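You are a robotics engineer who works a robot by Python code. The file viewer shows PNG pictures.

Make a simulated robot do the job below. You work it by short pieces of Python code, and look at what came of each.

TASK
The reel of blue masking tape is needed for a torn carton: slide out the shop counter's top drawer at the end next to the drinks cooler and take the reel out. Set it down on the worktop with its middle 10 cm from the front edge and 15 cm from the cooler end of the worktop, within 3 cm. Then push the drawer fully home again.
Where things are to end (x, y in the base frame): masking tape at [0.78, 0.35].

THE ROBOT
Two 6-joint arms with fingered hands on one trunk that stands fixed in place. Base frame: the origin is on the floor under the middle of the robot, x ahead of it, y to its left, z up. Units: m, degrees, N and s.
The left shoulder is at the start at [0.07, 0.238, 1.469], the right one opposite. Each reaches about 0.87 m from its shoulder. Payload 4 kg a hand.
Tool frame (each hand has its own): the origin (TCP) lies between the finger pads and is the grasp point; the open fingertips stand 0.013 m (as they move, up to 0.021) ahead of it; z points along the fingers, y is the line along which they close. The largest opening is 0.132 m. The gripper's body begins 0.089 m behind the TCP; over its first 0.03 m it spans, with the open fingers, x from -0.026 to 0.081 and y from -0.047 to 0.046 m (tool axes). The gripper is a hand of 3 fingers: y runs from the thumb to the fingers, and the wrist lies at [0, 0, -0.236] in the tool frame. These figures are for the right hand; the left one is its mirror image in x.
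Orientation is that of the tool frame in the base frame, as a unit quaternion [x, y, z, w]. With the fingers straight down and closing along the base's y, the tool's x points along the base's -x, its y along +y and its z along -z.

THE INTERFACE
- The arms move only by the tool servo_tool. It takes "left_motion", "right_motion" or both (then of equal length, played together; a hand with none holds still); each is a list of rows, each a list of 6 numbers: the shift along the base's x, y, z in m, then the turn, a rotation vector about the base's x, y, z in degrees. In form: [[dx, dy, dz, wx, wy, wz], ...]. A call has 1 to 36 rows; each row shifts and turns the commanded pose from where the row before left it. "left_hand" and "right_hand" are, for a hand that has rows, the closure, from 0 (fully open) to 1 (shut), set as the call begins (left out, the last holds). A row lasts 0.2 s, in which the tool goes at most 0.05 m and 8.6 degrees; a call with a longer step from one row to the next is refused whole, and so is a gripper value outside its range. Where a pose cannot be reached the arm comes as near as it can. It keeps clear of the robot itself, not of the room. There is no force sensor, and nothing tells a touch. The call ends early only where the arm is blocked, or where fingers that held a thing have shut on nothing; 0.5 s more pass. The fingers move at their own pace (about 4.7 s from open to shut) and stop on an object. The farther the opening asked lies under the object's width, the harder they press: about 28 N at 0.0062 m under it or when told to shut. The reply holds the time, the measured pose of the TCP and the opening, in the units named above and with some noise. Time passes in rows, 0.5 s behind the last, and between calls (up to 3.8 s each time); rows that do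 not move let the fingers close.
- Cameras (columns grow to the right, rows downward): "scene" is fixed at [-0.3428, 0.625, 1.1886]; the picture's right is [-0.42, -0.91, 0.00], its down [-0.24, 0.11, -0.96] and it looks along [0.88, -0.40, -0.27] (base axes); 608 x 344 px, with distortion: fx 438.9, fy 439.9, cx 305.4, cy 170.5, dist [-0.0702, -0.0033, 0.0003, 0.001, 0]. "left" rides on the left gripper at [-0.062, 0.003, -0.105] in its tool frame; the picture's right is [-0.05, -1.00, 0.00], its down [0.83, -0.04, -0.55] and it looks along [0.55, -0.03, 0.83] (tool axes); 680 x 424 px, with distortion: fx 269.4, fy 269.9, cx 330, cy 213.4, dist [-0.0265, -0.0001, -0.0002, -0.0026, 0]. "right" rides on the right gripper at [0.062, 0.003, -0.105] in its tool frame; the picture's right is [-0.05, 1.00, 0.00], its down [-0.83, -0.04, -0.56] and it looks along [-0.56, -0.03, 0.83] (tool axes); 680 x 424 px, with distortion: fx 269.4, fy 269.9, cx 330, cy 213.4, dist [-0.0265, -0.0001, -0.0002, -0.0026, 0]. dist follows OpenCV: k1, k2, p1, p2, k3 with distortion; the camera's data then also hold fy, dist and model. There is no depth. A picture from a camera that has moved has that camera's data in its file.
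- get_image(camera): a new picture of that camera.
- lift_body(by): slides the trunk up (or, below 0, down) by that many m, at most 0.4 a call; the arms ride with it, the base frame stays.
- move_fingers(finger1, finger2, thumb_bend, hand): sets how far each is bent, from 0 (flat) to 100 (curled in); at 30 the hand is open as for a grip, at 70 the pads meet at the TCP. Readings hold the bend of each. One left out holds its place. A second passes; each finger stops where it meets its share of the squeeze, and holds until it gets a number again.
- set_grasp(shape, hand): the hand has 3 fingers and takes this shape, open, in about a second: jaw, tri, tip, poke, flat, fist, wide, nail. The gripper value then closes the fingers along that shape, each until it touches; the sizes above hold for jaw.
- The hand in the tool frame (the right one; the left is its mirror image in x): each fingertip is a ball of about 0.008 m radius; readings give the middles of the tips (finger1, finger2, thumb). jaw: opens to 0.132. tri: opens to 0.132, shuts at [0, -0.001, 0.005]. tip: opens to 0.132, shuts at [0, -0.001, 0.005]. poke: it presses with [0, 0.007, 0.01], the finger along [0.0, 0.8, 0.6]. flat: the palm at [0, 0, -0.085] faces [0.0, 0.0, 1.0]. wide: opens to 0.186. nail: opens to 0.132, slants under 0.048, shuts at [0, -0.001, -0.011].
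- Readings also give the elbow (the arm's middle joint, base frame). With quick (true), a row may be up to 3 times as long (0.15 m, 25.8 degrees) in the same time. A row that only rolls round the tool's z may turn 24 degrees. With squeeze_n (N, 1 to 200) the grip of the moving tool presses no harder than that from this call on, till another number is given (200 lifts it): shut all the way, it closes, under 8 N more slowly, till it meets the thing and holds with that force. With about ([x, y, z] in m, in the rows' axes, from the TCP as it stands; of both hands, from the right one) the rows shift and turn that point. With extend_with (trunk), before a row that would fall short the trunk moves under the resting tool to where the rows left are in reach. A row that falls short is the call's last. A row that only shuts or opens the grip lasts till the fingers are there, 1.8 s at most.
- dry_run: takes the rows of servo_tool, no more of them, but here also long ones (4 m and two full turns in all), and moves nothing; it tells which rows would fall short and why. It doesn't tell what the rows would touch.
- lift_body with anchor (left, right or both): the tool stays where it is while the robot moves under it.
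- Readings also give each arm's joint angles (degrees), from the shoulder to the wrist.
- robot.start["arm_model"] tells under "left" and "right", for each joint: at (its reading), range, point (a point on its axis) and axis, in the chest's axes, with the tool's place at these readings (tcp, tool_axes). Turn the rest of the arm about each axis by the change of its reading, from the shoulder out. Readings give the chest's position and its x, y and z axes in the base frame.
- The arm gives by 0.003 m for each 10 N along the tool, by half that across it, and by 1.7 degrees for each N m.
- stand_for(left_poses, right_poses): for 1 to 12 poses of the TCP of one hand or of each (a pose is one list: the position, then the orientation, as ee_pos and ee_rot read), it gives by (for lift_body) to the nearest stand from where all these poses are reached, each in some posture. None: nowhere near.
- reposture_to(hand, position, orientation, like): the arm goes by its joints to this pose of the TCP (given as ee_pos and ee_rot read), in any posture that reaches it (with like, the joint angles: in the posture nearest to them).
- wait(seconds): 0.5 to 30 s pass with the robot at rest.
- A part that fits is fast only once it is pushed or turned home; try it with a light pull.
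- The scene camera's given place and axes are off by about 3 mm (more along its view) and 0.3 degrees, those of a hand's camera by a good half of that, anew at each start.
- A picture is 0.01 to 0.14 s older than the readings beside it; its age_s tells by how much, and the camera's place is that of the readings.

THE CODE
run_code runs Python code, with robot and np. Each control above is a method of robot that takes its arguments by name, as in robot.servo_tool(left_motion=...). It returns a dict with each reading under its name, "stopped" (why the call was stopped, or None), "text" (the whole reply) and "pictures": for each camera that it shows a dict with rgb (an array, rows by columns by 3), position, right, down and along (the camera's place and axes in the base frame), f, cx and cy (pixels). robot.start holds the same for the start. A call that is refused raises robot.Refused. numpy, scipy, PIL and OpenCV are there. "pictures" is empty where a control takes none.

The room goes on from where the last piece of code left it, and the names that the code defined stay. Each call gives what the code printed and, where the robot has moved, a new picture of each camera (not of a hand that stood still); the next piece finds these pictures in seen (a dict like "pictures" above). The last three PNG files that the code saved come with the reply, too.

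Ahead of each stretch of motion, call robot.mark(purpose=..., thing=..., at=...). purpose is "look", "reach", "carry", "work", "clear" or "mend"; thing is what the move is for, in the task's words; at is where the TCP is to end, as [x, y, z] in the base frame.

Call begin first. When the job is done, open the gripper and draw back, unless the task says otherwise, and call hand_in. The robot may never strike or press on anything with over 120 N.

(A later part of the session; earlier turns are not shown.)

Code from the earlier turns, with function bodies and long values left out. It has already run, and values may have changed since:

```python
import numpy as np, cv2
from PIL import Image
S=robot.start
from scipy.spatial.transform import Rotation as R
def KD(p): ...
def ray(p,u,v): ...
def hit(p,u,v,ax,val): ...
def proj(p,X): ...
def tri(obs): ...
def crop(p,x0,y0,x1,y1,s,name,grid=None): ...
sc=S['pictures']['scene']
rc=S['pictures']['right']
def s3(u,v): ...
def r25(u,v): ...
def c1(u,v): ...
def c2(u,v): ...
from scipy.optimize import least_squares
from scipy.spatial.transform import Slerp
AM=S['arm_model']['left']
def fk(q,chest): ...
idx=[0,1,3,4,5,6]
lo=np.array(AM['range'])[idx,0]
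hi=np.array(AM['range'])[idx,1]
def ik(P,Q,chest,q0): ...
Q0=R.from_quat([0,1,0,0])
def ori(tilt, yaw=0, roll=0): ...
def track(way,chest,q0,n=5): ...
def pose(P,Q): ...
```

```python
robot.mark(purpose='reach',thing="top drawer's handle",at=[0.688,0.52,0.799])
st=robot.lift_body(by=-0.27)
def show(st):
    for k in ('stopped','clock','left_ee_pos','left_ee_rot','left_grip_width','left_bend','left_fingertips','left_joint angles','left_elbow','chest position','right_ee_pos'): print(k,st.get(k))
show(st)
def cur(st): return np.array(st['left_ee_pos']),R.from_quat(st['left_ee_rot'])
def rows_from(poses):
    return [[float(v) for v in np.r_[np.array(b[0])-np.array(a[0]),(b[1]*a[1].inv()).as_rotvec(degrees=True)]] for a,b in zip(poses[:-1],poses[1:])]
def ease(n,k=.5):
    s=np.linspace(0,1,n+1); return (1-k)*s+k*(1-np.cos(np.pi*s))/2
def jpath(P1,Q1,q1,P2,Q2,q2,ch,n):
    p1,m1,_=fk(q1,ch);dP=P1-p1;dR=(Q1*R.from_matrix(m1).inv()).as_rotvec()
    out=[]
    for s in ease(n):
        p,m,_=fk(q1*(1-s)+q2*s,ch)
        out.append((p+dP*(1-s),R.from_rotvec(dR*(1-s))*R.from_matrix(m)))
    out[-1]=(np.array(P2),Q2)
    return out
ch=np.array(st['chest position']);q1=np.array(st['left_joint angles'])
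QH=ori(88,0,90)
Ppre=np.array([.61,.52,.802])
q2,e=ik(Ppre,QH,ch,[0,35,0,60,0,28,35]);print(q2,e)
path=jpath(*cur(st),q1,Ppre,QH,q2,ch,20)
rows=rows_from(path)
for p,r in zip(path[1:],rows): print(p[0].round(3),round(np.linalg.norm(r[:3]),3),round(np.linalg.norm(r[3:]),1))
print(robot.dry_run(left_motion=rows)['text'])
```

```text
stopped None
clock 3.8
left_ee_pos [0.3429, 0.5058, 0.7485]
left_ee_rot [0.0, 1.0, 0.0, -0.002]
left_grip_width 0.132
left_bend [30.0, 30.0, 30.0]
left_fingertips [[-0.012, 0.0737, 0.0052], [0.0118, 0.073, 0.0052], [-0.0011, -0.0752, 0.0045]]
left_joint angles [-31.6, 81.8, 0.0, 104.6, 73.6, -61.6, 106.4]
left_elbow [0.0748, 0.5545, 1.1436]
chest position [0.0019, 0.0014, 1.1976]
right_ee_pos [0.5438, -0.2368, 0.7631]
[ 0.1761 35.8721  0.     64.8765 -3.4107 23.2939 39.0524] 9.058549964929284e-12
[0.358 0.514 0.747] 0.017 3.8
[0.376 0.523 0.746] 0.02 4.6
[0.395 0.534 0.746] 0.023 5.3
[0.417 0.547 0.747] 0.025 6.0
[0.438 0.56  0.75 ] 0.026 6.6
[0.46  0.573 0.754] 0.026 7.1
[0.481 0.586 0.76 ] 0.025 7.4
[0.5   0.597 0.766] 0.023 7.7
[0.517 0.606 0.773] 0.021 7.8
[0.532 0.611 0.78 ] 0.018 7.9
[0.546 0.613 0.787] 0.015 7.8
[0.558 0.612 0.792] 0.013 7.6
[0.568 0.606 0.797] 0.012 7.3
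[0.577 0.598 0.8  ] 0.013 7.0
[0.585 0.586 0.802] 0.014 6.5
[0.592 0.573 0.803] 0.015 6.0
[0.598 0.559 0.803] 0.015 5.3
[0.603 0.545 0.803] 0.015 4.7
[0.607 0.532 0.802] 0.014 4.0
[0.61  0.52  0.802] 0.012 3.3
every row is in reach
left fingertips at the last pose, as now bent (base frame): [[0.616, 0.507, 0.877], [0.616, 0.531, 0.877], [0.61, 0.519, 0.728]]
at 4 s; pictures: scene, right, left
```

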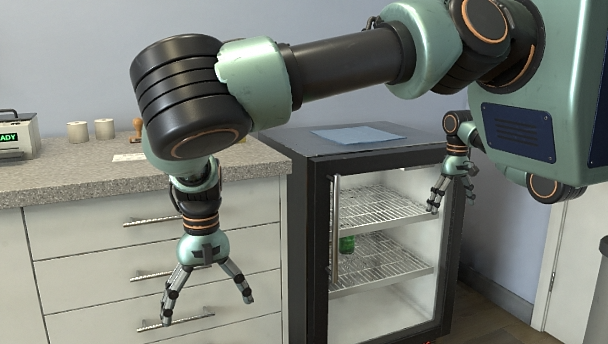

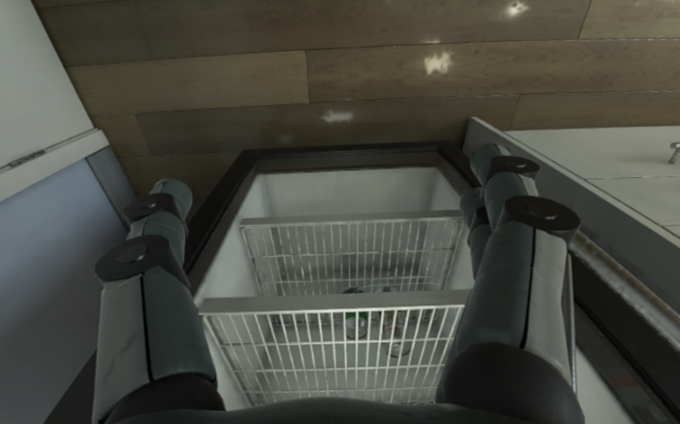

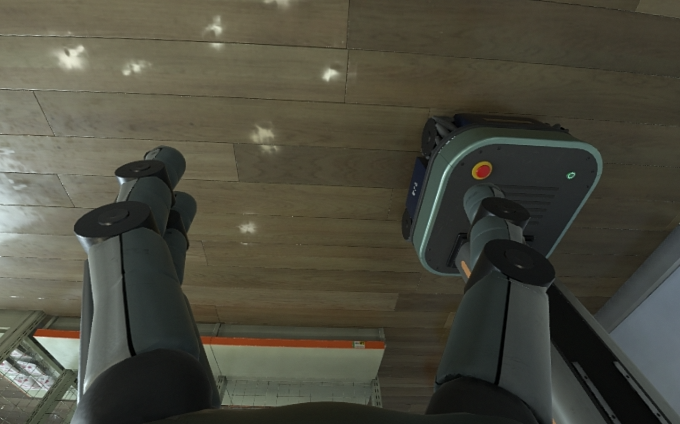

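```python
def wpath(P1,Q1,q1,Pfun,Q2,q2,ch,n,wf=lambda s:s):
    # wrist joints go evenly, the TCP follows Pfun(s)
    p1,m1,_=fk(q1,ch);dP=P1-p1;dR=(Q1*R.from_matrix(m1).inv()).as_rotvec()
    out=[];qs=[];a=q1[[0,1,3]].copy()
    for s in ease(n):
        w=wf(s);q=q1*(1-w)+q2*w;P=Pfun(s)
        def f(x):
            q[[0,1,3]]=x;return fk(q,ch)[0]+dP*(1-s)-P
        r=least_squares(f,a,bounds=(lo[:3],hi[:3]),xtol=1e-12,ftol=1e-12,gtol=1e-12);a=r.x;q[[0,1,3]]=a
        out.append((P,R.from_rotvec(dR*(1-s))*R.from_matrix(fk(q,ch)[1])));qs.append((q.copy(),np.linalg.norm(r.fun)))
    out[-1]=(Pfun(1.),Q2)
    return out,qs
P1,Q1=cur(st)
path,qs=wpath(P1,Q1,q1,lambda s:P1*(1-s)+Ppre*s+np.array([0,.02,.008])*np.sin(np.pi*s),QH,q2,ch,20)
rows=rows_from(path)
for p,r,q in zip(path[1:],rows,qs[1:]): print(p[0].round(3),round(np.linalg.norm(r[:3]),3),round(np.linalg.norm(r[3:]),1),q[0].round(0),round(q[1],4),p[1].apply([0,0,1]).round(2))
print(robot.dry_run(left_motion=rows)['text'])
```

```text
[0.35  0.508 0.751] 0.008 5.3 [-33.  83.   0. 106.  71. -59. 105.] 0.0 [ 0.03  0.03 -1.  ]
[0.36  0.511 0.753] 0.01 6.4 [-34.  85.   0. 107.  69. -56. 102.] 0.0 [ 0.07  0.06 -1.  ]
[0.37  0.514 0.756] 0.012 7.4 [-35.  87.   0. 108.  66. -53. 100.] 0.0 [ 0.12  0.09 -0.99]
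[0.382 0.517 0.76 ] 0.013 8.4 [-37.  89.   0. 108.  62. -49.  96.] 0.0 [ 0.18  0.12 -0.98]
[0.396 0.52  0.764] 0.014 9.2 [-39.  92.   0. 109.  58. -45.  93.] 0.0 [ 0.24  0.14 -0.96]
[0.41  0.524 0.768] 0.016 9.9 [-41.  94.   0. 108.  54. -40.  89.] 0.0 [ 0.3   0.16 -0.94]
[0.426 0.527 0.772] 0.016 10.4 [-43.  97.   0. 108.  50. -35.  85.] 0.0 [ 0.36  0.16 -0.92]
[0.442 0.53  0.776] 0.017 9.9 [-44.  98.   0. 106.  45. -30.  81.] 0.0 [ 0.43  0.14 -0.89]
[0.459 0.532 0.78 ] 0.017 7.6 [-43.  94.   0. 105.  40. -25.  77.] 0.0 [ 0.53  0.1  -0.84]
[0.476 0.533 0.783] 0.018 8.9 [-39.  85.   0. 102.  35. -19.  73.] 0.0 [ 0.64  0.05 -0.76]
[0.494 0.533 0.787] 0.017 9.1 [-34.  75.   0.  99.  30. -14.  68.] 0.0 [ 0.75  0.02 -0.66]
[0.51  0.533 0.789] 0.017 8.2 [-29.  66.   0.  95.  25.  -8.  64.] 0.0 [ 0.84  0.01 -0.54]
[0.527 0.532 0.792] 0.017 7.3 [-24.  58.   0.  91.  21.  -3.  60.] 0.0 [ 0.9   0.01 -0.43]
[0.542 0.531 0.794] 0.016 6.4 [-19.  52.   0.  87.  16.   2.  56.] 0.0 [ 0.94  0.02 -0.33]
[0.557 0.529 0.796] 0.015 5.8 [-15.  47.   0.  83.  12.   6.  52.] 0.0 [ 0.97  0.02 -0.25]
[0.571 0.527 0.798] 0.014 5.3 [-11.  44.   0.  79.   8.  11.  49.] 0.0 [ 0.98  0.03 -0.18]
[0.583 0.525 0.799] 0.012 4.8 [-8. 41.  0. 75.  4. 15. 46.] 0.0 [ 0.99  0.02 -0.13]
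[0.593 0.523 0.8  ] 0.011 4.3 [-5. 39.  0. 71.  1. 18. 43.] 0.0 [ 1.    0.02 -0.09]
[0.603 0.521 0.801] 0.009 3.7 [-2. 37.  0. 68. -1. 21. 41.] 0.0 [ 1.    0.01 -0.06]
[0.61  0.52  0.802] 0.008 3.1 [ 0. 36.  0. 65. -3. 23. 39.] 0.0 [ 1.    0.   -0.03]
left hand would fall short: row 10 (row 10: the arm can't take that pose from this posture; short by 0.014 m and 6.0 degrees; another posture of the arm reaches the last pose; with extend_with the robot looks for a place from which the rows are in reach)
left fingertips at the last pose, as now bent (base frame): [[0.616, 0.507, 0.877], [0.617, 0.531, 0.877], [0.61, 0.519, 0.728]]
at 4 s; pictures: scene
```

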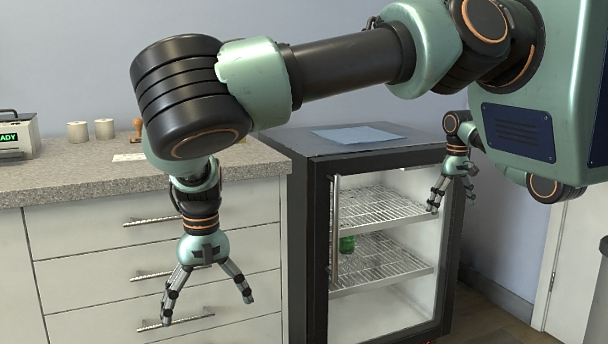

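```python
def jpath(P1,Q1,q1,P2,Q2,q2,ch,n,lead=np.zeros(7),k=.5):
    p1,m1,_=fk(q1,ch);dP=P1-p1;dR=(Q1*R.from_matrix(m1).inv()).as_rotvec()
    out=[]
    for s in ease(n,k):
        w=s+np.array(lead)*s*(1-s)
        p,m,_=fk(q1*(1-w)+q2*w,ch)
        out.append((p+dP*(1-s),R.from_rotvec(dR*(1-s))*R.from_matrix(m)))
    out[-1]=(np.array(P2),Q2)
    return out
for lead in ([0,.35,0,0,.5,0,0],[0]*7):
    path=jpath(P1,Q1,q1,Ppre,QH,q2,ch,22,lead)
    rows=rows_from(path)
    t=robot.dry_run(left_motion=rows)['text']
    mx=max(np.linalg.norm(r[3:]) for r in rows)
    print(np.array([p[0] for p in path]).round(3)[::2],mx,t)
    if t.startswith('every') and mx<8.6: break
st=robot.servo_tool(left_motion=rows,left_hand=0.62)
show(st)
```

```text
[[0.343 0.506 0.748]
 [0.372 0.524 0.743]
 [0.408 0.547 0.74 ]
 [0.445 0.571 0.741]
 [0.481 0.591 0.747]
 [0.513 0.602 0.756]
 [0.539 0.601 0.766]
 [0.561 0.591 0.775]
 [0.579 0.573 0.783]
 [0.593 0.553 0.79 ]
 [0.603 0.535 0.797]
 [0.61  0.52  0.802]] 7.102368103454576 every row is in reach
left fingertips at the last pose, as now bent (base frame): [[0.616, 0.507, 0.877], [0.616, 0.531, 0.877], [0.61, 0.519, 0.728]]
stopped None
clock 9.2
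left_ee_pos [0.6083, 0.5183, 0.8034]
left_ee_rot [0.51, 0.508, 0.489, 0.493]
left_grip_width 0.0497
left_bend [55.0, 55.0, 55.0]
left_fingertips [[-0.0119, 0.0328, 0.0047], [0.0119, 0.0325, 0.0047], [-0.0007, -0.0339, 0.0041]]
left_joint angles [-1.0, 36.6, 0.0, 66.7, -2.1, 22.9, 38.7]
left_elbow [0.0954, 0.4299, 0.941]
chest position [0.0024, 0.001, 1.1976]
right_ee_pos [0.544, -0.2369, 0.7608]
at 9 s; pictures: scene, left
```

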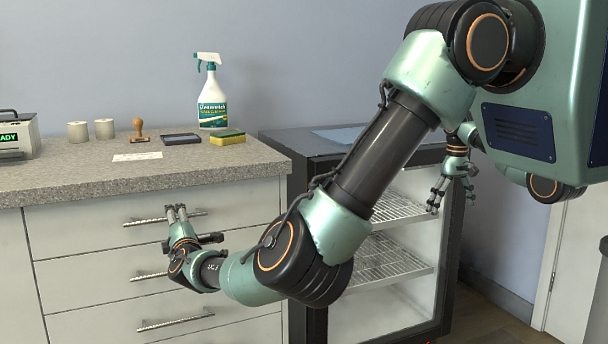

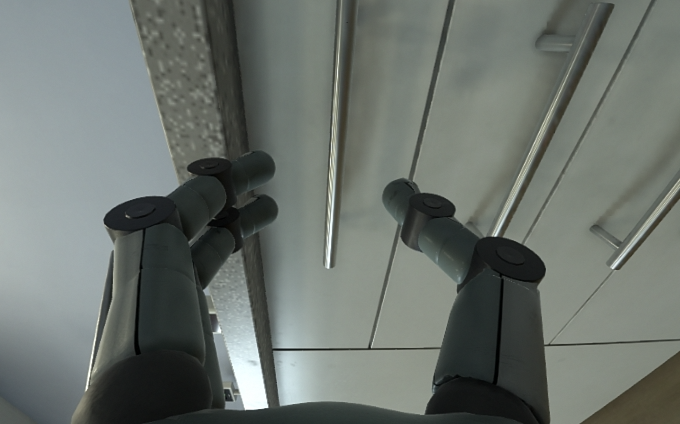

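```python
L1=robot.get_image(camera='left')['pictures']['left']
print({k:v for k,v in L1.items() if k!='rgb'})
SC1=seen['scene']
def over(p,pts,name,s=2,box=None):
    if box is None: box=(0,0,p['rgb'].shape[1],p['rgb'].shape[0])
    x0,y0,x1,y1=box
    im=np.array(Image.fromarray(p['rgb']).crop(box).resize(((x1-x0)*s,(y1-y0)*s),Image.BICUBIC))
    if len(pts):
      for u,v in proj(p,pts):
        cv2.circle(im,(int(round((u-x0+.5)*s-.5)),int(round((v-y0+.5)*s-.5))),2,(255,0,0),-1)
    Image.fromarray(im).save(name)
pts=[[.682,y,.799] for y in np.linspace(.42,.62,11)]+[[.682,y,.655] for y in np.linspace(.42,.62,11)]+[[.718,.44,.655],[.718,.826,.729],[.682,.62,.511],[.718,.6,.511]]+[[.683,y,z] for y in (.45,.55,.65,.8) for z in (.87,.91)]
over(L1,pts,'l1.png',2)
print('h1 left end',tri([(sc,*c1(186,364)),(L1,329.5,267.5)]))
print('h2 right end',tri([(sc,*c1(893,683)),(rc,*c2(922,455)),(L1,604,4)]))
print('h2 post',tri([(sc,*c1(808,642)),(rc,*c2(908,572)),(L1,541,42)]))
print('gap left',tri([(sc,*s3(99,784)),(L1,370.5,348.5)]))
```

```text
{'position': array([0.5021, 0.4587, 0.8108]), 'right': array([-0.0344, -0.057 , -0.9978]), 'down': array([-0.5513,  0.8338, -0.0286]), 'along': array([ 0.8336,  0.5492, -0.0601]), 'f': 269.4, 'cx': 330.0, 'cy': 213.4, 'fy': 269.9, 'dist': array([-0.0265, -0.0001, -0.0002, -0.0026,  0.    ]), 'model': 'radial', 'age_s': 0.016}
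h1 left end (array([0.669 , 0.6216, 0.7999]), [0.00414938455278493, 0.004149384552785203])
h2 right end (array([0.6817, 0.4253, 0.6523]), [0.005237065642630667, 0.001989680198814708, 0.005504261136056229])
h2 post (array([0.7179, 0.4447, 0.6536]), [0.005248639557893708, 0.0036535219492683877, 0.005753376997374477])
gap left (array([0.7132, 0.8248, 0.7282]), [0.003982098505172292, 0.003982098505172236])
at 9 s; pictures: l1.png
```

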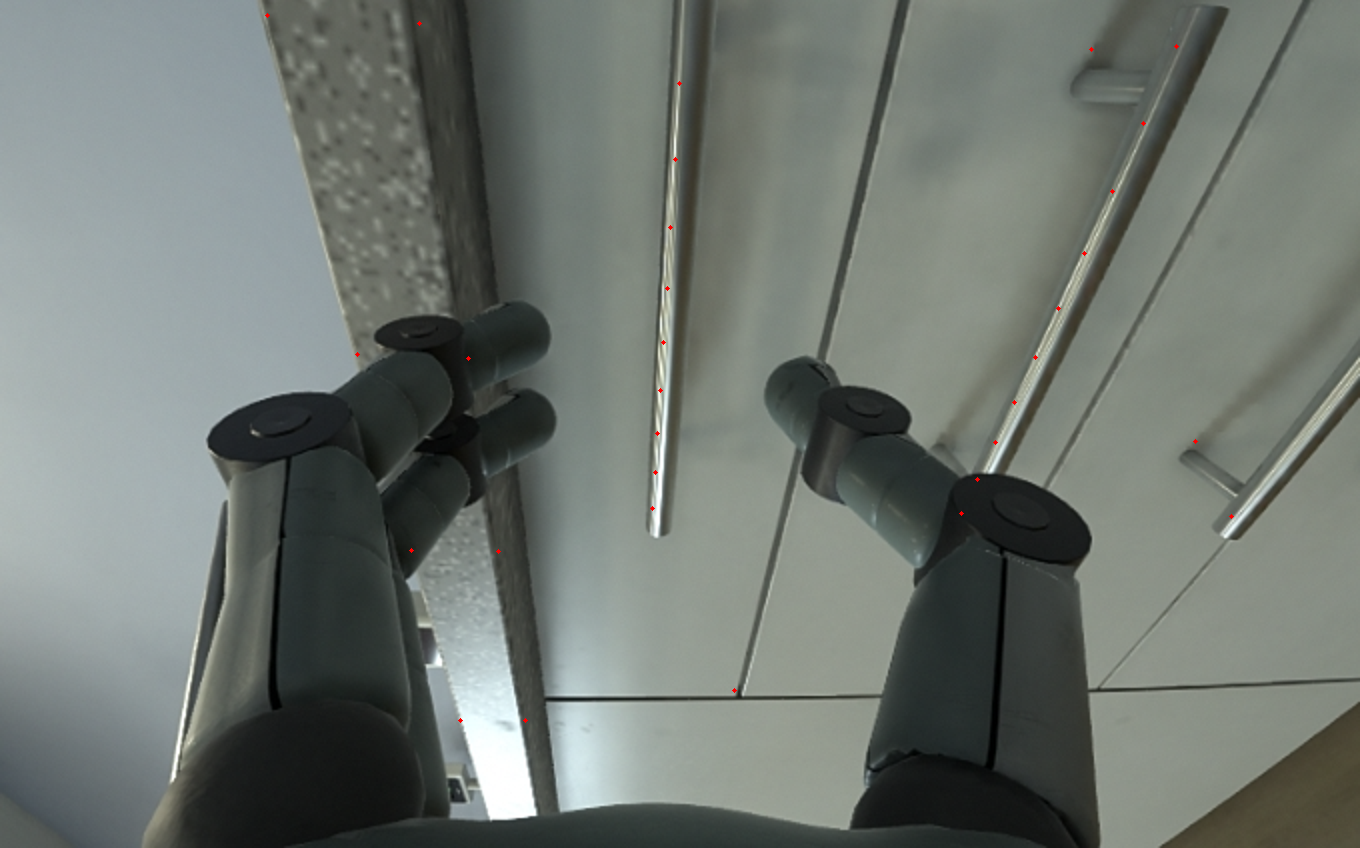

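```python
def l2(u,v): return ((u+.5)/2-.5,(v+.5)/2-.5)
def adj(p,d):
    r=R.from_rotvec(d[3:]);q=dict(p);q['position']=np.array(p['position'])+d[:3]
    for k in('right','down','along'): q[k]=r.apply(np.array(p[k]))
    return q
names=['xh','xf','yc','hl','pl','z1','dz','hw','xw','zt','zb','yaw']
x0=np.array([.678,.714,.52,.1,.08,.799,.144,.305,.68,.91,.87,0])
def model(x):
    xh,xf,yc,hl,pl,z1,dz,hw,xw,zt,zb,yaw=x[:12]
    def T(a,b,c): return [a-yaw*(b-.52),b,c]
    cs,cr,cl=adj(sc,x[12:18]),adj(rc,x[18:24]),adj(L1,x[24:30])
    ob=[(cs,T(xh,yc-hl,z1),c1(862,265)),(cs,T(xh,yc+hl,z1),c1(186,364)),(cs,T(xh,yc-hl,z1-dz),c1(893,683)),(cs,T(xh,yc+hl,z1-dz),c1(241,803)),
        (cs,T(xh,yc-hl,z1-2*dz),s3(645,940)),(cs,T(xh,yc+hl,z1-2*dz),s3(412,991)),
        (cs,T(xf,yc-hw,z1-dz/2),c1(1443,332)),(cs,T(xf,yc-hw,z1-1.5*dz),c1(1447,705)),(cs,T(xf,yc+hw,z1-dz/2),s3(99,784)),(cs,T(xf,yc+hw,z1-1.5*dz),s3(131,945)),
        (cr,T(xh,yc-hl,z1-dz),c2(922,455)),(cr,T(xf,yc-pl,z1-dz),c2(908,572)),(cr,T(xh,yc-hl,z1-2*dz),c2(495,303)),(cr,T(xf,yc-pl,z1-2*dz),c2(495,404)),(cr,T(xf,yc+pl,z1-2*dz),c2(918,393)),
        (cr,T(xf,yc-hw,z1-dz/2),c2(365,727)),(cr,T(xf,yc-hw,z1-1.5*dz),c2(0,512)),
        (cl,T(xh,yc+hl,z1),l2(658,533)),(cl,T(xh,yc-hl,z1-dz),l2(1206,12)),(cl,T(xf,yc-pl,z1-dz),l2(1086,85)),(cl,T(xh,yc+hl,z1-2*dz),l2(1225,531)),(cl,T(xf,yc+pl,z1-2*dz),l2(1189,458)),
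        (cl,T(xf,yc+hw,z1-dz/2),l2(740,696)),(cl,T(xf,yc+hw,z1-1.5*dz),l2(1096,689))]
    res=[(proj(c,X)[0]-uv)/.7 for c,X,uv in ob]
    ln=[(cl,xw,zt,l2(263,15)),(cl,xw,zt,l2(340,320)),(cl,xw,zt,l2(470,790)),(cl,xw,zb,l2(410,15)),(cl,xw,zb,l2(452,300)),(cl,xw,zb,l2(533,790)),
        (cs,xw,zt,s3(860,483)),(cs,xw,zb,s3(860,522)),(cs,xw,zt,s3(0,573)),(cs,xw,zb,s3(0,627)),(cl,xh,z1,l2(692,5))]
    for c,a,z,uv in ln:
        y=hit(c,*uv,0,a)[1];A,B=proj(c,[T(a,y-.01,z),T(a,y+.01,z)]);d=(B-A)/np.linalg.norm(B-A);w=np.array(uv)-A
        res.append([(d[0]*w[1]-d[1]*w[0])/.8])
    sg=np.r_[[.004]*3,[np.radians(.3)]*3,[.002]*3,[np.radians(.25)]*3,[.002]*3,[np.radians(.25)]*3]
    return np.r_[np.concatenate(res),x[12:]/sg,yaw/.05]
sol=least_squares(model,np.r_[x0,np.zeros(18)],x_scale=.01)
sd=np.sqrt(np.diag(np.linalg.inv(sol.jac.T@sol.jac)))
for n,v,s in zip(names,sol.x,sd): print(n,round(v,4),round(s,4))
print(sol.x[12:].reshape(3,6));print(sol.fun.round(1))
```

```text
xh 0.6959 0.0022
xf 0.7298 0.0022
yc 0.5342 0.002
hl 0.1102 0.0006
pl 0.0897 0.0006
z1 0.7821 0.0018
dz 0.1637 0.0009
hw 0.2988 0.0012
xw 0.6582 0.0026
zt 0.8932 0.002
zb 0.8582 0.0018
yaw 0.046 0.0035
[[ 0.0031  0.0009  0.0067 -0.0102  0.0312  0.0195]
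 [ 0.0064  0.0011  0.0022 -0.0335 -0.0106  0.005 ]
 [-0.0071 -0.0013 -0.0038  0.0278  0.0292 -0.0315]]
[  5.3  -9.2  -5.6  -8.    3.7  -1.5  -4.8   1.4   2.6   4.9  -5.    9.1
  -6.6  -2.1  -7.4   4.5   7.3  -3.5   8.9   5.5  -5.    3.2  -2.4   0.8
  -8.1  -0.3  -5.9  -2.7   6.4  -6.2   8.2   5.1   5.5   0.1  11.8   6.3
 -13.7  -1.2   3.3  -2.   21.7  -6.4  22.   -1.2  22.5   5.9 -82.2   1.6
  -0.5   0.3   0.1  -0.8   0.7   1.1  -0.7  -0.6   1.3  -0.5   4.6   0.8
   0.2   1.7  -1.9   6.    3.7   3.2   0.5   1.1  -7.7  -2.4   1.1  -3.6
  -0.6  -1.9   6.4   6.7  -7.2   0.9]
at 9 s; pictures: none, as the robot has not moved
```

```python
_l2=l2
def model2(x):
    r=model(x)
    xh,xf,yc,hl,pl,z1,dz,hw,xw,zt,zb,yaw=x[:12]
    r[46:48]=(proj(adj(L1,x[24:30]),[xf-yaw*(yc+hw-.52),yc+hw,z1-2.5*dz])[0]-l2(1096,689))/.7
    return r
sol=least_squares(model2,np.r_[x0,np.zeros(18)],x_scale=.01)
sd=np.sqrt(np.diag(np.linalg.inv(sol.jac.T@sol.jac)))
for n,v,s in zip(names,sol.x,sd): print(n,round(v,4),round(s,4))
print(sol.x[12:].reshape(3,6));print(sol.fun.round(1))
```

```text
xh 0.6806 0.0021
xf 0.7184 0.0022
yc 0.5296 0.002
hl 0.0998 0.0006
pl 0.0804 0.0005
z1 0.7947 0.0018
dz 0.1448 0.0008
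hw 0.3058 0.0012
xw 0.6786 0.0026
zt 0.907 0.002
zb 0.8686 0.0018
yaw 0.004 0.0034
[[-0.0019  0.0026  0.0002 -0.002   0.0058  0.0071]
 [-0.0007  0.0009  0.0002  0.0023 -0.0009  0.0003]
 [ 0.0012 -0.0015 -0.0003 -0.0015  0.0073  0.0016]]
[ 0.4 -0.9 -0.1 -1.1 -0.3 -0.4  0.2 -0.2 -0.5  0.3 -0.4  1.1 -0.2  0.2
 -0.   0.5  0.  -0.2  0.7  0.9  0.4 -0.7 -0.1  0.6 -0.3 -0.1 -0.3  0.9
  0.1  0.1  0.  -0.6  0.6 -0.1 -0.8 -2.6  0.2 -0.5 -0.8  0.2  0.3  1.4
 -1.7 -0.3 -1.6  2.1  1.7  0.7 -1.8  0.8  3.5 -0.2  0.4 -0.8 -1.1  0.5
  0.5  0.1  1.9 -0.5  0.6  0.1 -0.4  1.1  1.4 -0.4  0.4  0.1  0.5 -0.2
  0.1  0.6 -0.8 -0.1 -0.4  1.7  0.4  0.1]
at 9 s; pictures: none, as the robot has not moved
```

```python
def line(P1,Q1,P2,Q2,n,k=.6):
    sl=Slerp([0,1],R.concatenate([Q1,Q2]))
    return [(np.array(P1)*(1-s)+np.array(P2)*s,sl(min(1,s))) for s in ease(n,k)]
Z=[0.]*6
PH=np.array([.686,.529,.796])
robot.mark(purpose='reach',thing="top drawer's handle",at=PH.tolist())
rows=rows_from(line(*cur(st),PH,QH,7))
st=robot.servo_tool(left_motion=rows,left_hand=0.74)
show(st)
if st['stopped'] is None:
    st=robot.servo_tool(left_motion=[Z],left_hand=1.0)
    show(st);print(st['text'])
```

```text
stopped None
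clock 11.0
left_ee_pos [0.6868, 0.5293, 0.796]
left_ee_rot [0.507, 0.51, 0.49, 0.492]
left_grip_width 0.0348
left_bend [60.0, 60.0, 59.0]
left_fingertips [[-0.012, 0.0247, 0.0048], [0.0123, 0.0252, 0.0046], [0.0004, -0.0258, 0.0044]]
left_joint angles [21.2, 30.0, 0.0, 40.1, -21.8, 31.5, 47.1]
left_elbow [0.1983, 0.3962, 0.9507]
chest position [0.0035, 0.0022, 1.1984]
right_ee_pos [0.5441, -0.2368, 0.7607]
stopped None
clock 13.1
left_ee_pos [0.6868, 0.5292, 0.7944]
left_ee_rot [0.509, 0.508, 0.492, 0.49]
left_grip_width 0.0
left_bend [71.0, 71.0, 71.0]
left_fingertips [[-0.0118, 0.0055, 0.0046], [0.013, 0.0046, 0.0033], [-0.0005, -0.007, 0.0036]]
left_joint angles [21.5, 29.9, 0.0, 39.7, -21.7, 31.7, 46.4]
left_elbow [0.2009, 0.397, 0.9507]
chest position [0.0031, 0.0013, 1.1998]
right_ee_pos [0.5445, -0.2368, 0.7604]
clock: 13.1
left_ee_pos: [0.6868, 0.5292, 0.7944]
left_ee_rot: [0.509, 0.508, 0.492, 0.49]
left_grip_width: 0.0
left_shape: jaw
left_bend: [71.0, 71.0, 71.0]
left_fingertips: [[-0.0118, 0.0055, 0.0046], [0.013, 0.0046, 0.0033], [-0.0005, -0.007, 0.0036]]
left_joint angles: [21.5, 29.9, 0.0, 39.7, -21.7, 31.7, 46.4]
left_elbow: [0.2009, 0.397, 0.9507]
right_ee_pos: [0.5445, -0.2368, 0.7604]
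right_ee_rot: [0.001, 1.0, -0.001, -0.001]
right_grip_width: 0.1318
right_shape: jaw
right_bend: [30.0, 30.0, 30.0]
right_fingertips: [[0.0116, 0.0747, 0.0054], [-0.0125, 0.0742, 0.0047], [0.0, -0.0751, 0.0044]]
right_joint angles: [25.4, 0.0, 0.0, 84.1, -0.1, -109.5, -90.0]
right_elbow: [0.2357, -0.2386, 0.923]
left joints allow a turn about the tool's z of: [220.0, -120.0]
trunk travel left (down, up): [-0.644, 0.296]
chest position: [0.0031, 0.0013, 1.1998]
chest axes: [[1.0, -0.0002, -0.0035], [0.0002, 1.0, -0.0012], [0.0035, 0.0012, 1.0]]
at 13 s; pictures: scene, left
```

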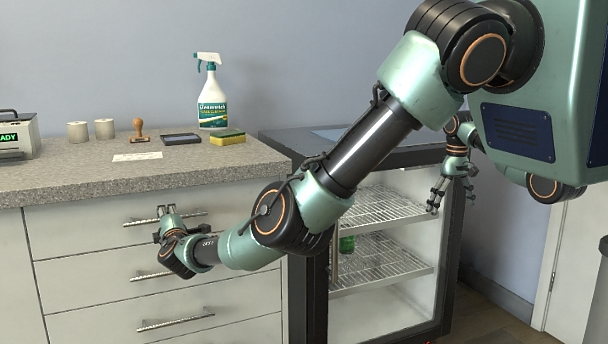

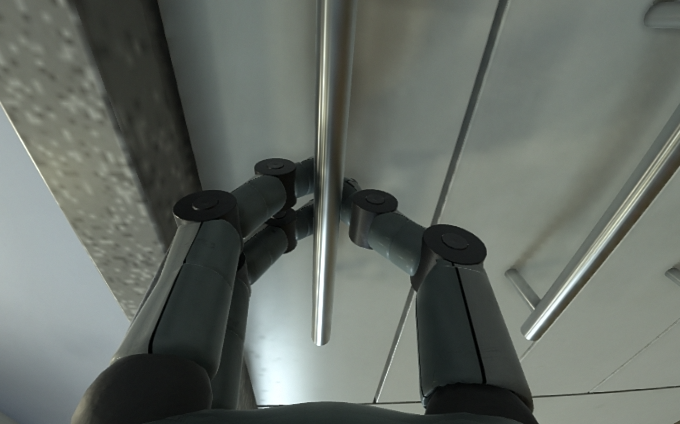

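```python
robot.mark(purpose='work',thing="top drawer",at=[.426,.529,.795])
rows=rows_from(line(PH,QH,PH+[-.26,0,-.001],QH,20,.8))
t=robot.dry_run(left_motion=rows)['text'];print(t)
if t.startswith('every'):
    st=robot.servo_tool(left_motion=rows)
    show(st)
    p=robot.get_image(camera='scene')['pictures']['scene'];crop(p,0,130,330,344,5,'s2.png')
```

```text
every row is in reach
left fingertips at the last pose, as now bent (base frame): [[0.43, 0.517, 0.799], [0.43, 0.541, 0.799], [0.428, 0.53, 0.79]]
stopped None
clock 17.7
left_ee_pos [0.4276, 0.5299, 0.7948]
left_ee_rot [0.508, 0.509, 0.493, 0.49]
left_grip_width 0.0
left_bend [73.0, 73.0, 73.0]
left_fingertips [[-0.0126, 0.001, 0.003], [0.0124, 0.001, 0.0027], [0.0002, -0.0027, 0.0018]]
left_joint angles [-39.2, 51.5, 0.0, 86.3, 48.2, 39.8, 4.2]
left_elbow [-0.034, 0.4885, 1.0233]
chest position [0.0028, 0.0023, 1.1981]
right_ee_pos [0.5447, -0.2358, 0.7609]
at 18 s; pictures: scene, left, s2.png
```

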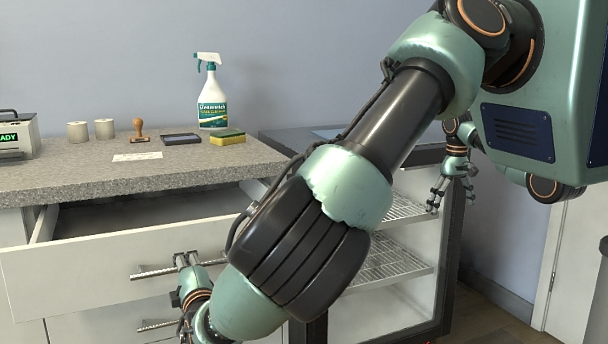

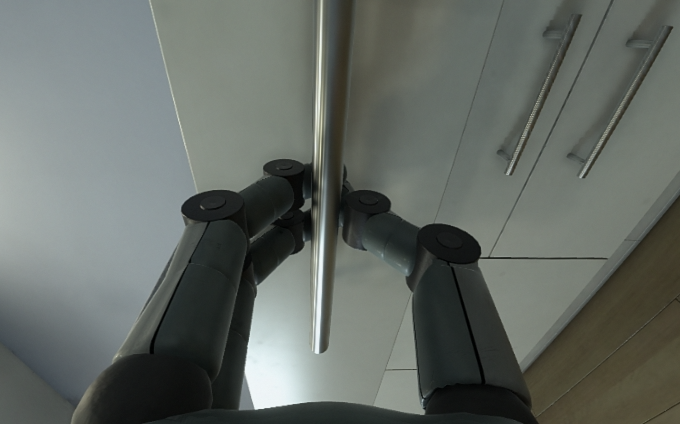

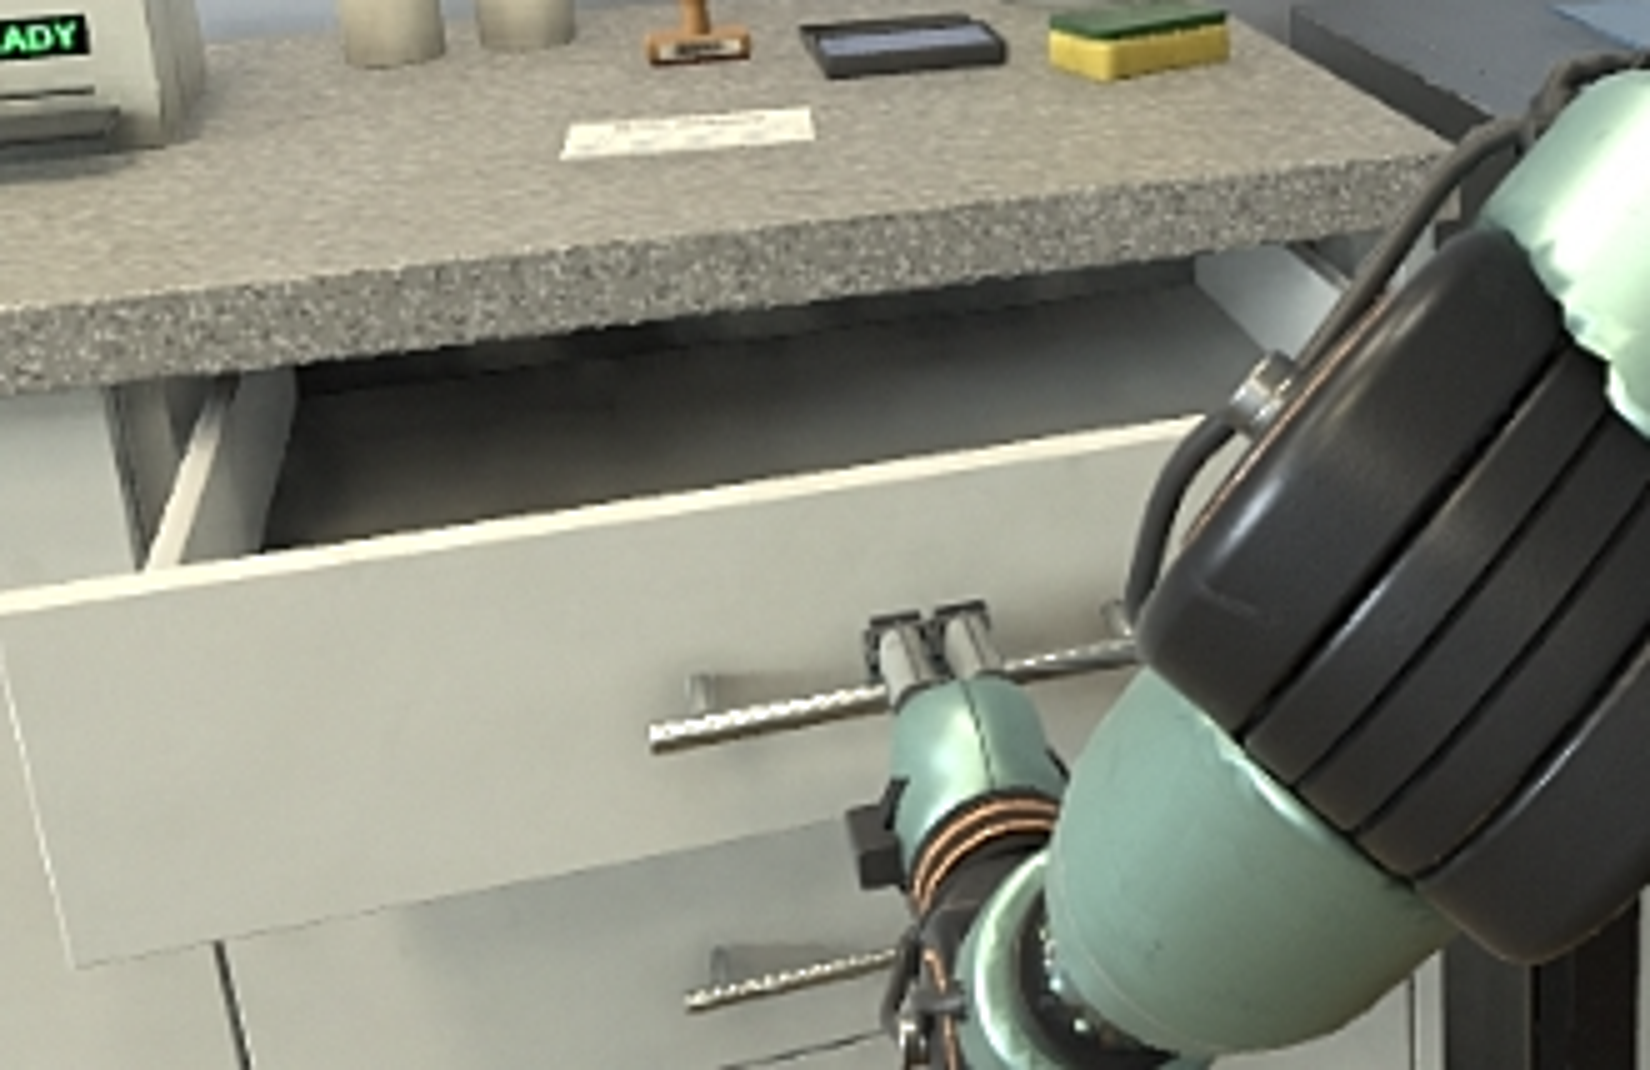

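```python
AX=np.array(AM['axis'],float);PT=np.array(AM['point'],float);AT=np.array(AM['at'],float)
def fkv(Qs,ch):
    n=len(Qs);Rm=np.tile(np.eye(3),(n,1,1));t=np.zeros((n,3));pts=[]
    for i in range(7):
        pts.append(Rm@PT[i]+t+ch)
        if i==2: continue
        r=R.from_rotvec(np.outer(np.radians(Qs[:,i]-AT[i]),AX[i]/np.linalg.norm(AX[i]))).as_matrix()
        t=np.einsum('nij,nj->ni',Rm,PT[i]-r@PT[i])+t;Rm=Rm@r
    return Rm@np.array(AM['tcp'])+t+ch,Rm@np.array(AM['tool_axes']).T,pts
def hand_spheres(w):
    h=w/2+.008;k=.04+.25*w
    s=[]
    for x,sg in((.012,1),(-.012,1),(0,-1)):
        s+=[(x,sg*h,.005,.009),(x,sg*(h+k)/2,-.015,.012),(x,sg*k,-.04,.013),(x,sg*(k+.03)/2,-.065,.013)]
    s+=[(0,.02,-.112,.032),(0,-.02,-.112,.032),(-.062,0,-.105,.028),(0,0,-.155,.037),(0,0,-.19,.042),(0,0,-.236,.055)]
    return np.array(s)
def boxes(d):
    xf=.718-d
    return np.array([[.679,.197,.868,1.3,2,.909],[.718,.2,0,1.3,2,.73],[xf,.222,.724,xf+.019,.837,.867],[xf-.044,.43,.789,xf,.63,.801],
            [xf,.235,.73,.72,.255,.84],[xf,.805,.73,.72,.825,.84],[.75,-.46,0,1.3,.1,.89],[-.12,-.15,0,.13,.15,1.3]])
def clear(P,M,pts,sp,B):
    C=P[:,None]+np.einsum('nij,kj->nki',M,sp[:,:3]);r=sp[:,3]
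    if pts is not None:
        ex=[pts[3]]+[pts[4]*(1-a)+pts[5]*a for a in(0,.25,.5,.75)]
        C=np.concatenate([C,np.stack(ex,1)],1);r=np.r_[r,.075,.06,.05,.05,.05]
    c=(B[:,:3]+B[:,3:])/2;h=(B[:,3:]-B[:,:3])/2
    d=np.abs(C[:,:,None]-c)-h
    sd=np.linalg.norm(np.maximum(d,0),axis=-1)+np.minimum(d.max(-1),0)
    return sd.min(-1)-r
def plan(q1,q2,ch,B,w=.06,marg=.03,N=40,nb=4,init=None):
    s=np.linspace(0,1,N+1);base=np.outer(1-s,q1)+np.outer(s,q2)
    Bs=np.stack([np.sin(np.pi*(k+1)*s) for k in range(nb)],1);sp=hand_spheres(w)
    P,M,pts=fkv(base,ch);c=clear(P,M,pts,sp,B)
    m=np.minimum(marg,np.minimum(c[0]+s[:,None]*.1,c[-1]+(1-s[:,None])*.1))
    def qq(x,ss=None):
        if ss is None: Q=base.copy();b=Bs
        else: Q=np.outer(1-ss,q1)+np.outer(ss,q2);b=np.stack([np.sin(np.pi*(k+1)*ss) for k in range(nb)],1)
        Q[:,idx]+=b@x.reshape(nb,6);return Q
    def f(x):
        Q=qq(x);P,M,pts=fkv(Q,ch)
        return np.r_[np.diff(P,axis=0).ravel()*6,np.diff(P,2,axis=0).ravel()*20,np.diff(M,axis=0).ravel()*.5,np.radians(np.diff(Q,axis=0)).ravel()*.8,
                     30*np.maximum(0,m-clear(P,M,pts,sp,B)).ravel(),.05*np.maximum(0,Q[:,1]-72),.05*np.maximum(0,Q[:,idx]-hi+8).ravel(),.05*np.maximum(0,lo+8-Q[:,idx]).ravel()]
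    r=least_squares(f,np.zeros(nb*6) if init is None else init,x_scale=10,max_nfev=80)
    return (lambda ss:qq(r.x,ss)),r.cost
def to_poses(qf,P1,Q1,P2,Q2,ch,n,k=.5):
    ss=np.linspace(0,1,201);Qs=qf(ss);P,M,_=fkv(Qs,ch);Rr=R.from_matrix(M)
    L=np.r_[0,np.cumsum(np.sqrt((np.linalg.norm(np.diff(P,axis=0),axis=1)/.04)**2+(np.degrees((Rr[1:]*Rr[:-1].inv()).magnitude())/8)**2+(np.abs(np.diff(Qs,axis=0)).max(1)/12)**2))]
    e=ease(n,k);s=np.interp(e*L[-1],L,ss);Qs=qf(s);P,M,pts=fkv(Qs,ch);Rr=R.from_matrix(M)
    d1=P1-P[0];d2=P2-P[-1];r1=(Q1*Rr[0].inv()).as_rotvec();r2=(Q2*Rr[-1].inv()).as_rotvec()
    return [(P[i]+d1*(1-e[i])+d2*e[i],R.from_rotvec(r1*(1-e[i])+r2*e[i])*Rr[i]) for i in range(n+1)],Qs
def report(path,Qs,ch,B,w):
    P,M,pts=fkv(Qs,ch);c=clear(np.array([p[0] for p in path]),np.array([p[1].as_matrix() for p in path]),pts,hand_spheres(w),B)
    for i,r in enumerate(rows_from(path)): print(path[i+1][0].round(3),round(np.linalg.norm(r[:3]),3),round(np.linalg.norm(r[3:]),1),Qs[i+1].round(0),path[i+1][1].apply([0,0,1]).round(2),'clr',c[i+1].min().round(3),c[i+1].argmin())
ch=np.array(st['chest position']);B=boxes(.26)
Pb=np.array([.385,.53,.797]);qb,e=ik(Pb,QH,ch,st['left_joint angles']);print(qb,e)
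PL=np.array([.56,.51,.96]);QL=ori(30,20)
qL,e=ik(PL,QL,ch,[10,50,0,100,45,-75,100]);print(qL,e)
best=None
for i0 in ([0]*6,[-10,0,25,0,20,0],[-20,10,30,0,0,0]):
    x=np.zeros(24);x[:6]=i0
    qf,c=plan(qb,qL,ch,B,w=.1,marg=.035,init=x);print(c)
    if best is None or c<best[1]: best=(qf,c)
path,Qs=to_poses(best[0],Pb,QH,PL,QL,ch,28)
report(path,Qs,ch,B,.1)
rows=rows_from(line(*cur(st),Pb,QH,4,.3))+rows_from(path)
print(robot.dry_run(left_motion=rows)['text'])
```

```text
[-47.8509  54.6517   0.      88.7903  53.7053  46.4316   1.4294] 2.7222907151603377e-11
[ 19.9041  54.9325   0.     102.2933  44.4384 -90.429  117.6392] 6.355373009079355e-12
0.3155561490121863
0.3155464320922877
0.4080625131037259
[0.381 0.526 0.803] 0.008 3.7 [-49.  56.   0.  89.  54.  48.   5.] [ 1.   -0.02 -0.02] clr 0.044 8
[0.376 0.522 0.809] 0.009 4.3 [-51.  57.   0.  90.  54.  50.   9.] [ 1.   -0.04 -0.01] clr 0.041 8
[0.372 0.516 0.816] 0.01 4.9 [-52.  58.   0.  91.  54.  53.  14.] [ 1.   -0.06  0.01] clr 0.039 8
[0.368 0.51  0.824] 0.011 5.6 [-54.  59.   0.  92.  54.  55.  19.] [ 1.   -0.09  0.03] clr 0.036 8
[0.365 0.504 0.833] 0.012 6.2 [-55.  60.   0.  93.  54.  57.  25.] [ 0.99 -0.11  0.06] clr 0.035 8
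[0.364 0.497 0.844] 0.012 6.8 [-56.  61.   0.  94.  55.  59.  31.] [ 0.99 -0.13  0.09] clr 0.035 8
[0.366 0.49  0.855] 0.013 7.3 [-57.  62.   0.  95.  55.  61.  37.] [ 0.98 -0.14  0.12] clr 0.034 8
[0.371 0.483 0.868] 0.015 7.7 [-57.  63.   0.  97.  56.  62.  43.] [ 0.98 -0.15  0.15] clr 0.037 8
[0.38  0.477 0.881] 0.017 8.0 [-56.  64.   0.  98.  57.  63.  50.] [ 0.97 -0.15  0.19] clr 0.045 8
[0.394 0.471 0.895] 0.02 8.2 [-55.  64.   0.  99.  59.  62.  57.] [ 0.96 -0.15  0.22] clr 0.051 8
[0.414 0.466 0.909] 0.025 8.0 [-52.  65.   0. 101.  60.  60.  64.] [ 0.96 -0.16  0.24] clr 0.038 8
[0.442 0.462 0.921] 0.031 7.4 [-48.  66.   0. 101.  61.  56.  71.] [ 0.96 -0.17  0.23] clr 0.034 8
[0.476 0.459 0.927] 0.035 6.5 [-43.  68.   0. 101.  62.  48.  78.] [ 0.96 -0.2   0.18] clr 0.035 9
[0.509 0.458 0.927] 0.032 6.2 [-38.  69.   0. 101.  61.  39.  83.] [ 0.97 -0.22  0.09] clr 0.035 10
[0.535 0.459 0.924] 0.027 6.6 [-34.  71.   0. 101.  61.  28.  88.] [ 0.97 -0.23 -0.02] clr 0.035 12
[0.556 0.462 0.92 ] 0.022 6.9 [-29.  72.   0. 101.  61.  17.  91.] [ 0.96 -0.22 -0.14] clr 0.037 13
[0.572 0.466 0.917] 0.016 6.9 [-24.  72.   0. 101.  60.   6.  95.] [ 0.95 -0.2  -0.25] clr 0.046 13
[0.583 0.47  0.917] 0.011 6.8 [-19.  72.   0. 102.  59.  -6.  98.] [ 0.92 -0.17 -0.36] clr 0.057 13
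[0.589 0.474 0.918] 0.008 6.6 [-14.  71.   0. 102.  58. -17. 101.] [ 0.88 -0.13 -0.45] clr 0.065 4
[0.592 0.478 0.921] 0.006 6.3 [-10.  70.   0. 103.  57. -28. 104.] [ 0.84 -0.09 -0.54] clr 0.065 4
[0.591 0.483 0.926] 0.007 6.0 [ -5.  68.   0. 104.  56. -39. 107.] [ 0.79 -0.05 -0.61] clr 0.069 4
[0.589 0.488 0.931] 0.008 5.6 [ -0.  66.   0. 104.  54. -49. 109.] [ 0.74 -0.   -0.67] clr 0.075 4
[0.585 0.493 0.937] 0.008 5.3 [  4.  64.   0. 104.  53. -58. 111.] [ 0.69  0.04 -0.72] clr 0.08 8
[0.581 0.499 0.942] 0.009 4.9 [  8.  62.   0. 104.  51. -66. 113.] [ 0.65  0.08 -0.76] clr 0.083 8
[0.575 0.503 0.947] 0.008 4.6 [ 12.  60.   0. 104.  49. -74. 114.] [ 0.6   0.11 -0.79] clr 0.086 8
[0.57  0.507 0.951] 0.008 4.1 [ 15.  58.   0. 103.  47. -80. 116.] [ 0.55  0.14 -0.82] clr 0.09 8
[0.565 0.509 0.956] 0.007 3.7 [ 18.  56.   0. 103.  46. -86. 117.] [ 0.51  0.16 -0.85] clr 0.091 0
[0.56 0.51 0.96] 0.007 3.2 [ 20.  55.   0. 102.  44. -90. 118.] [ 0.47  0.17 -0.87] clr 0.091 0
left hand would fall short: row 22, 23, 24, 26, 27, 28, 29, 30, 31, 32 (row 22: the arm can't take that pose from this posture; short by 0.005 m and 3.0 degrees; another posture of the arm reaches the last pose; with extend_with the robot looks for a place from which the rows are in reach)
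left fingertips at the last pose, as now bent (base frame): [[0.57, 0.514, 0.963], [0.55, 0.507, 0.951], [0.561, 0.507, 0.958]]
at 18 s; pictures: scene
```

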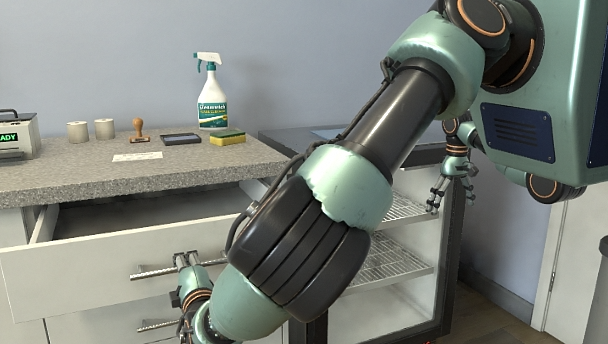

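```python
p,m,_=fk(np.array(st['left_joint angles']),ch);print('model-meas',p-cur(st)[0],(R.from_matrix(m)*cur(st)[1].inv()).as_rotvec(degrees=True))
def plan(q1,q2,ch,B,w=.06,marg=.03,N=40,nb=4,init=None,q2max=60):
    s=np.linspace(0,1,N+1);base=np.outer(1-s,q1)+np.outer(s,q2)
    Bs=np.stack([np.sin(np.pi*(k+1)*s) for k in range(nb)],1);sp=hand_spheres(w)
    P,M,pts=fkv(base,ch);c=clear(P,M,pts,sp,B)
    m=np.minimum(marg,np.minimum(c[0]+s[:,None]*.1,c[-1]+(1-s[:,None])*.1))
    def qq(x,ss=None):
        if ss is None: Q=base.copy();b=Bs
        else: Q=np.outer(1-ss,q1)+np.outer(ss,q2);b=np.stack([np.sin(np.pi*(k+1)*ss) for k in range(nb)],1)
        Q[:,idx]+=b@x.reshape(nb,6);return Q
    def f(x):
        Q=qq(x);P,M,pts=fkv(Q,ch)
        return np.r_[np.diff(P,axis=0).ravel()*6,np.diff(P,2,axis=0).ravel()*20,np.diff(M,axis=0).ravel()*.5,np.radians(np.diff(Q,axis=0)).ravel()*.8,
                     30*np.maximum(0,m-clear(P,M,pts,sp,B)).ravel(),.05*np.maximum(0,Q[:,1]-q2max),.05*np.maximum(0,Q[:,idx]-hi+8).ravel(),.05*np.maximum(0,lo+8-Q[:,idx]).ravel()]
    r=least_squares(f,np.zeros(nb*6) if init is None else init,x_scale=10,max_nfev=80)
    return (lambda ss:qq(r.x,ss)),r.cost
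PL=np.array([.575,.50,.935]);QL=ori(35,20)
qL,e=ik(PL,QL,ch,[10,50,0,100,45,-75,100]);print(qL,e)
qf,c=plan(qb,qL,ch,B,w=.1,marg=.037,q2max=58);print(c)
for n in (26,27,28):
    path,Qs=to_poses(qf,Pb,QH,PL,QL,ch,n,.4)
    rows=rows_from(line(*cur(st),Pb,QH,4,.3))+rows_from(path)
    print(n,robot.dry_run(left_motion=rows)['text'])
report(path,Qs,ch,B,.1)
```

```text
model-meas [-0.0009 -0.0004  0.0024] [ 0.0958 -0.2933 -0.0819]
[ 15.9434  51.3056   0.     103.5218  37.782  -83.6566 118.724 ] 1.047575058006477e-08
0.31693511034172317
26 left hand would fall short: row 21, 22, 23, 24, 25, 29, 30 (row 21: the arm can't take that pose from this posture; short by 0.014 m and 6.0 degrees; another posture of the arm reaches the last pose; with extend_with the robot looks for a place from which the rows are in reach)
left fingertips at the last pose, as now bent (base frame): [[0.584, 0.505, 0.939], [0.566, 0.498, 0.926], [0.576, 0.497, 0.933]]
27 left hand would fall short: row 21, 22, 23, 24, 25, 26, 30, 31 (row 21: the arm can't take that pose from this posture; short by 0.006 m and 2.0 degrees; another posture of the arm reaches the last pose; with extend_with the robot looks for a place from which the rows are in reach)
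left fingertips at the last pose, as now bent (base frame): [[0.584, 0.504, 0.94], [0.566, 0.498, 0.926], [0.576, 0.497, 0.934]]
28 left hand would fall short: row 22, 23, 24, 25, 26, 30, 31, 32 (row 22: the arm can't take that pose from this posture; short by 0.011 m and 5.0 degrees; another posture of the arm reaches the last pose; with extend_with the robot looks for a place from which the rows are in reach)
left fingertips at the last pose, as now bent (base frame): [[0.584, 0.504, 0.94], [0.566, 0.497, 0.926], [0.576, 0.497, 0.934]]
[0.38  0.523 0.803] 0.01 4.2 [-49.  55.   0.  90.  53.  48.   5.] [ 1.   -0.02 -0.02] clr 0.044 8
[0.375 0.515 0.809] 0.012 4.7 [-51.  55.   0.  91.  53.  50.   9.] [ 1.   -0.04  0.01] clr 0.042 8
[0.369 0.506 0.816] 0.012 5.3 [-52.  56.   0.  92.  53.  53.  14.] [ 1.   -0.06  0.03] clr 0.039 8
[0.365 0.497 0.825] 0.013 5.8 [-53.  56.   0.  93.  53.  55.  19.] [ 1.   -0.08  0.06] clr 0.038 8
[0.362 0.487 0.834] 0.014 6.3 [-55.  57.   0.  95.  53.  57.  24.] [ 0.99 -0.1   0.08] clr 0.037 8
[0.361 0.477 0.844] 0.015 6.7 [-55.  57.   0.  96.  53.  58.  29.] [ 0.99 -0.11  0.12] clr 0.037 8
[0.363 0.467 0.856] 0.016 7.1 [-56.  58.   0.  98.  53.  59.  35.] [ 0.98 -0.12  0.15] clr 0.036 8
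[0.369 0.457 0.869] 0.017 7.5 [-55.  58.   0. 100.  54.  60.  41.] [ 0.97 -0.13  0.18] clr 0.041 8
[0.379 0.448 0.883] 0.02 7.6 [-54.  58.   0. 102.  55.  59.  46.] [ 0.97 -0.13  0.21] clr 0.054 8
[0.394 0.438 0.897] 0.023 7.6 [-52.  58.   0. 104.  56.  58.  52.] [ 0.96 -0.14  0.24] clr 0.05 8
[0.415 0.429 0.912] 0.027 7.4 [-49.  58.   0. 106.  56.  55.  58.] [ 0.95 -0.14  0.26] clr 0.038 8
[0.441 0.421 0.926] 0.031 6.8 [-45.  58.   0. 107.  57.  50.  65.] [ 0.95 -0.16  0.27] clr 0.038 8
[0.473 0.413 0.936] 0.035 5.9 [-39.  58.   0. 107.  57.  43.  71.] [ 0.95 -0.18  0.24] clr 0.042 9
[0.506 0.409 0.941] 0.033 5.3 [-33.  58.   0. 107.  56.  34.  77.] [ 0.96 -0.21  0.19] clr 0.044 3
[0.536 0.408 0.941] 0.029 5.6 [-28.  58.   0. 106.  55.  25.  82.] [ 0.97 -0.23  0.1 ] clr 0.037 12
[0.56  0.409 0.937] 0.025 6.0 [-23.  58.   0. 105.  53.  14.  87.] [ 0.97 -0.23  0.  ] clr 0.037 13
[0.579 0.413 0.933] 0.02 6.4 [-19.  58.   0. 105.  52.   4.  91.] [ 0.97 -0.23 -0.1 ] clr 0.044 13
[0.593 0.418 0.928] 0.015 6.5 [-14.  58.   0. 105.  50.  -6.  95.] [ 0.96 -0.21 -0.21] clr 0.053 13
[0.602 0.424 0.925] 0.012 6.5 [-10.  58.   0. 105.  49. -16.  99.] [ 0.93 -0.17 -0.31] clr 0.054 4
[0.607 0.432 0.923] 0.01 6.4 [ -7.  58.   0. 105.  48. -26. 102.] [ 0.9  -0.13 -0.41] clr 0.05 4
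[0.608 0.441 0.922] 0.009 6.2 [ -3.  57.   0. 106.  46. -36. 106.] [ 0.87 -0.08 -0.49] clr 0.05 4
[0.607 0.451 0.922] 0.01 6.0 [  0.  57.   0. 106.  45. -45. 108.] [ 0.82 -0.03 -0.57] clr 0.054 4
[0.604 0.461 0.923] 0.011 5.7 [  3.  56.   0. 106.  44. -53. 111.] [ 0.78  0.02 -0.63] clr 0.06 4
[0.599 0.471 0.925] 0.011 5.4 [  6.  55.   0. 105.  42. -60. 113.] [ 0.73  0.06 -0.68] clr 0.062 8
[0.594 0.48  0.927] 0.011 5.0 [  9.  54.   0. 105.  41. -67. 115.] [ 0.68  0.11 -0.72] clr 0.064 8
[0.588 0.488 0.929] 0.01 4.7 [ 12.  53.   0. 104.  40. -73. 116.] [ 0.63  0.14 -0.76] clr 0.067 8
[0.581 0.495 0.932] 0.01 4.3 [ 14.  52.   0. 104.  39. -79. 117.] [ 0.58  0.17 -0.79] clr 0.071 8
[0.575 0.5   0.935] 0.009 3.9 [ 16.  51.   0. 104.  38. -84. 119.] [ 0.54  0.2  -0.82] clr 0.075 8
at 18 s; pictures: scene
```

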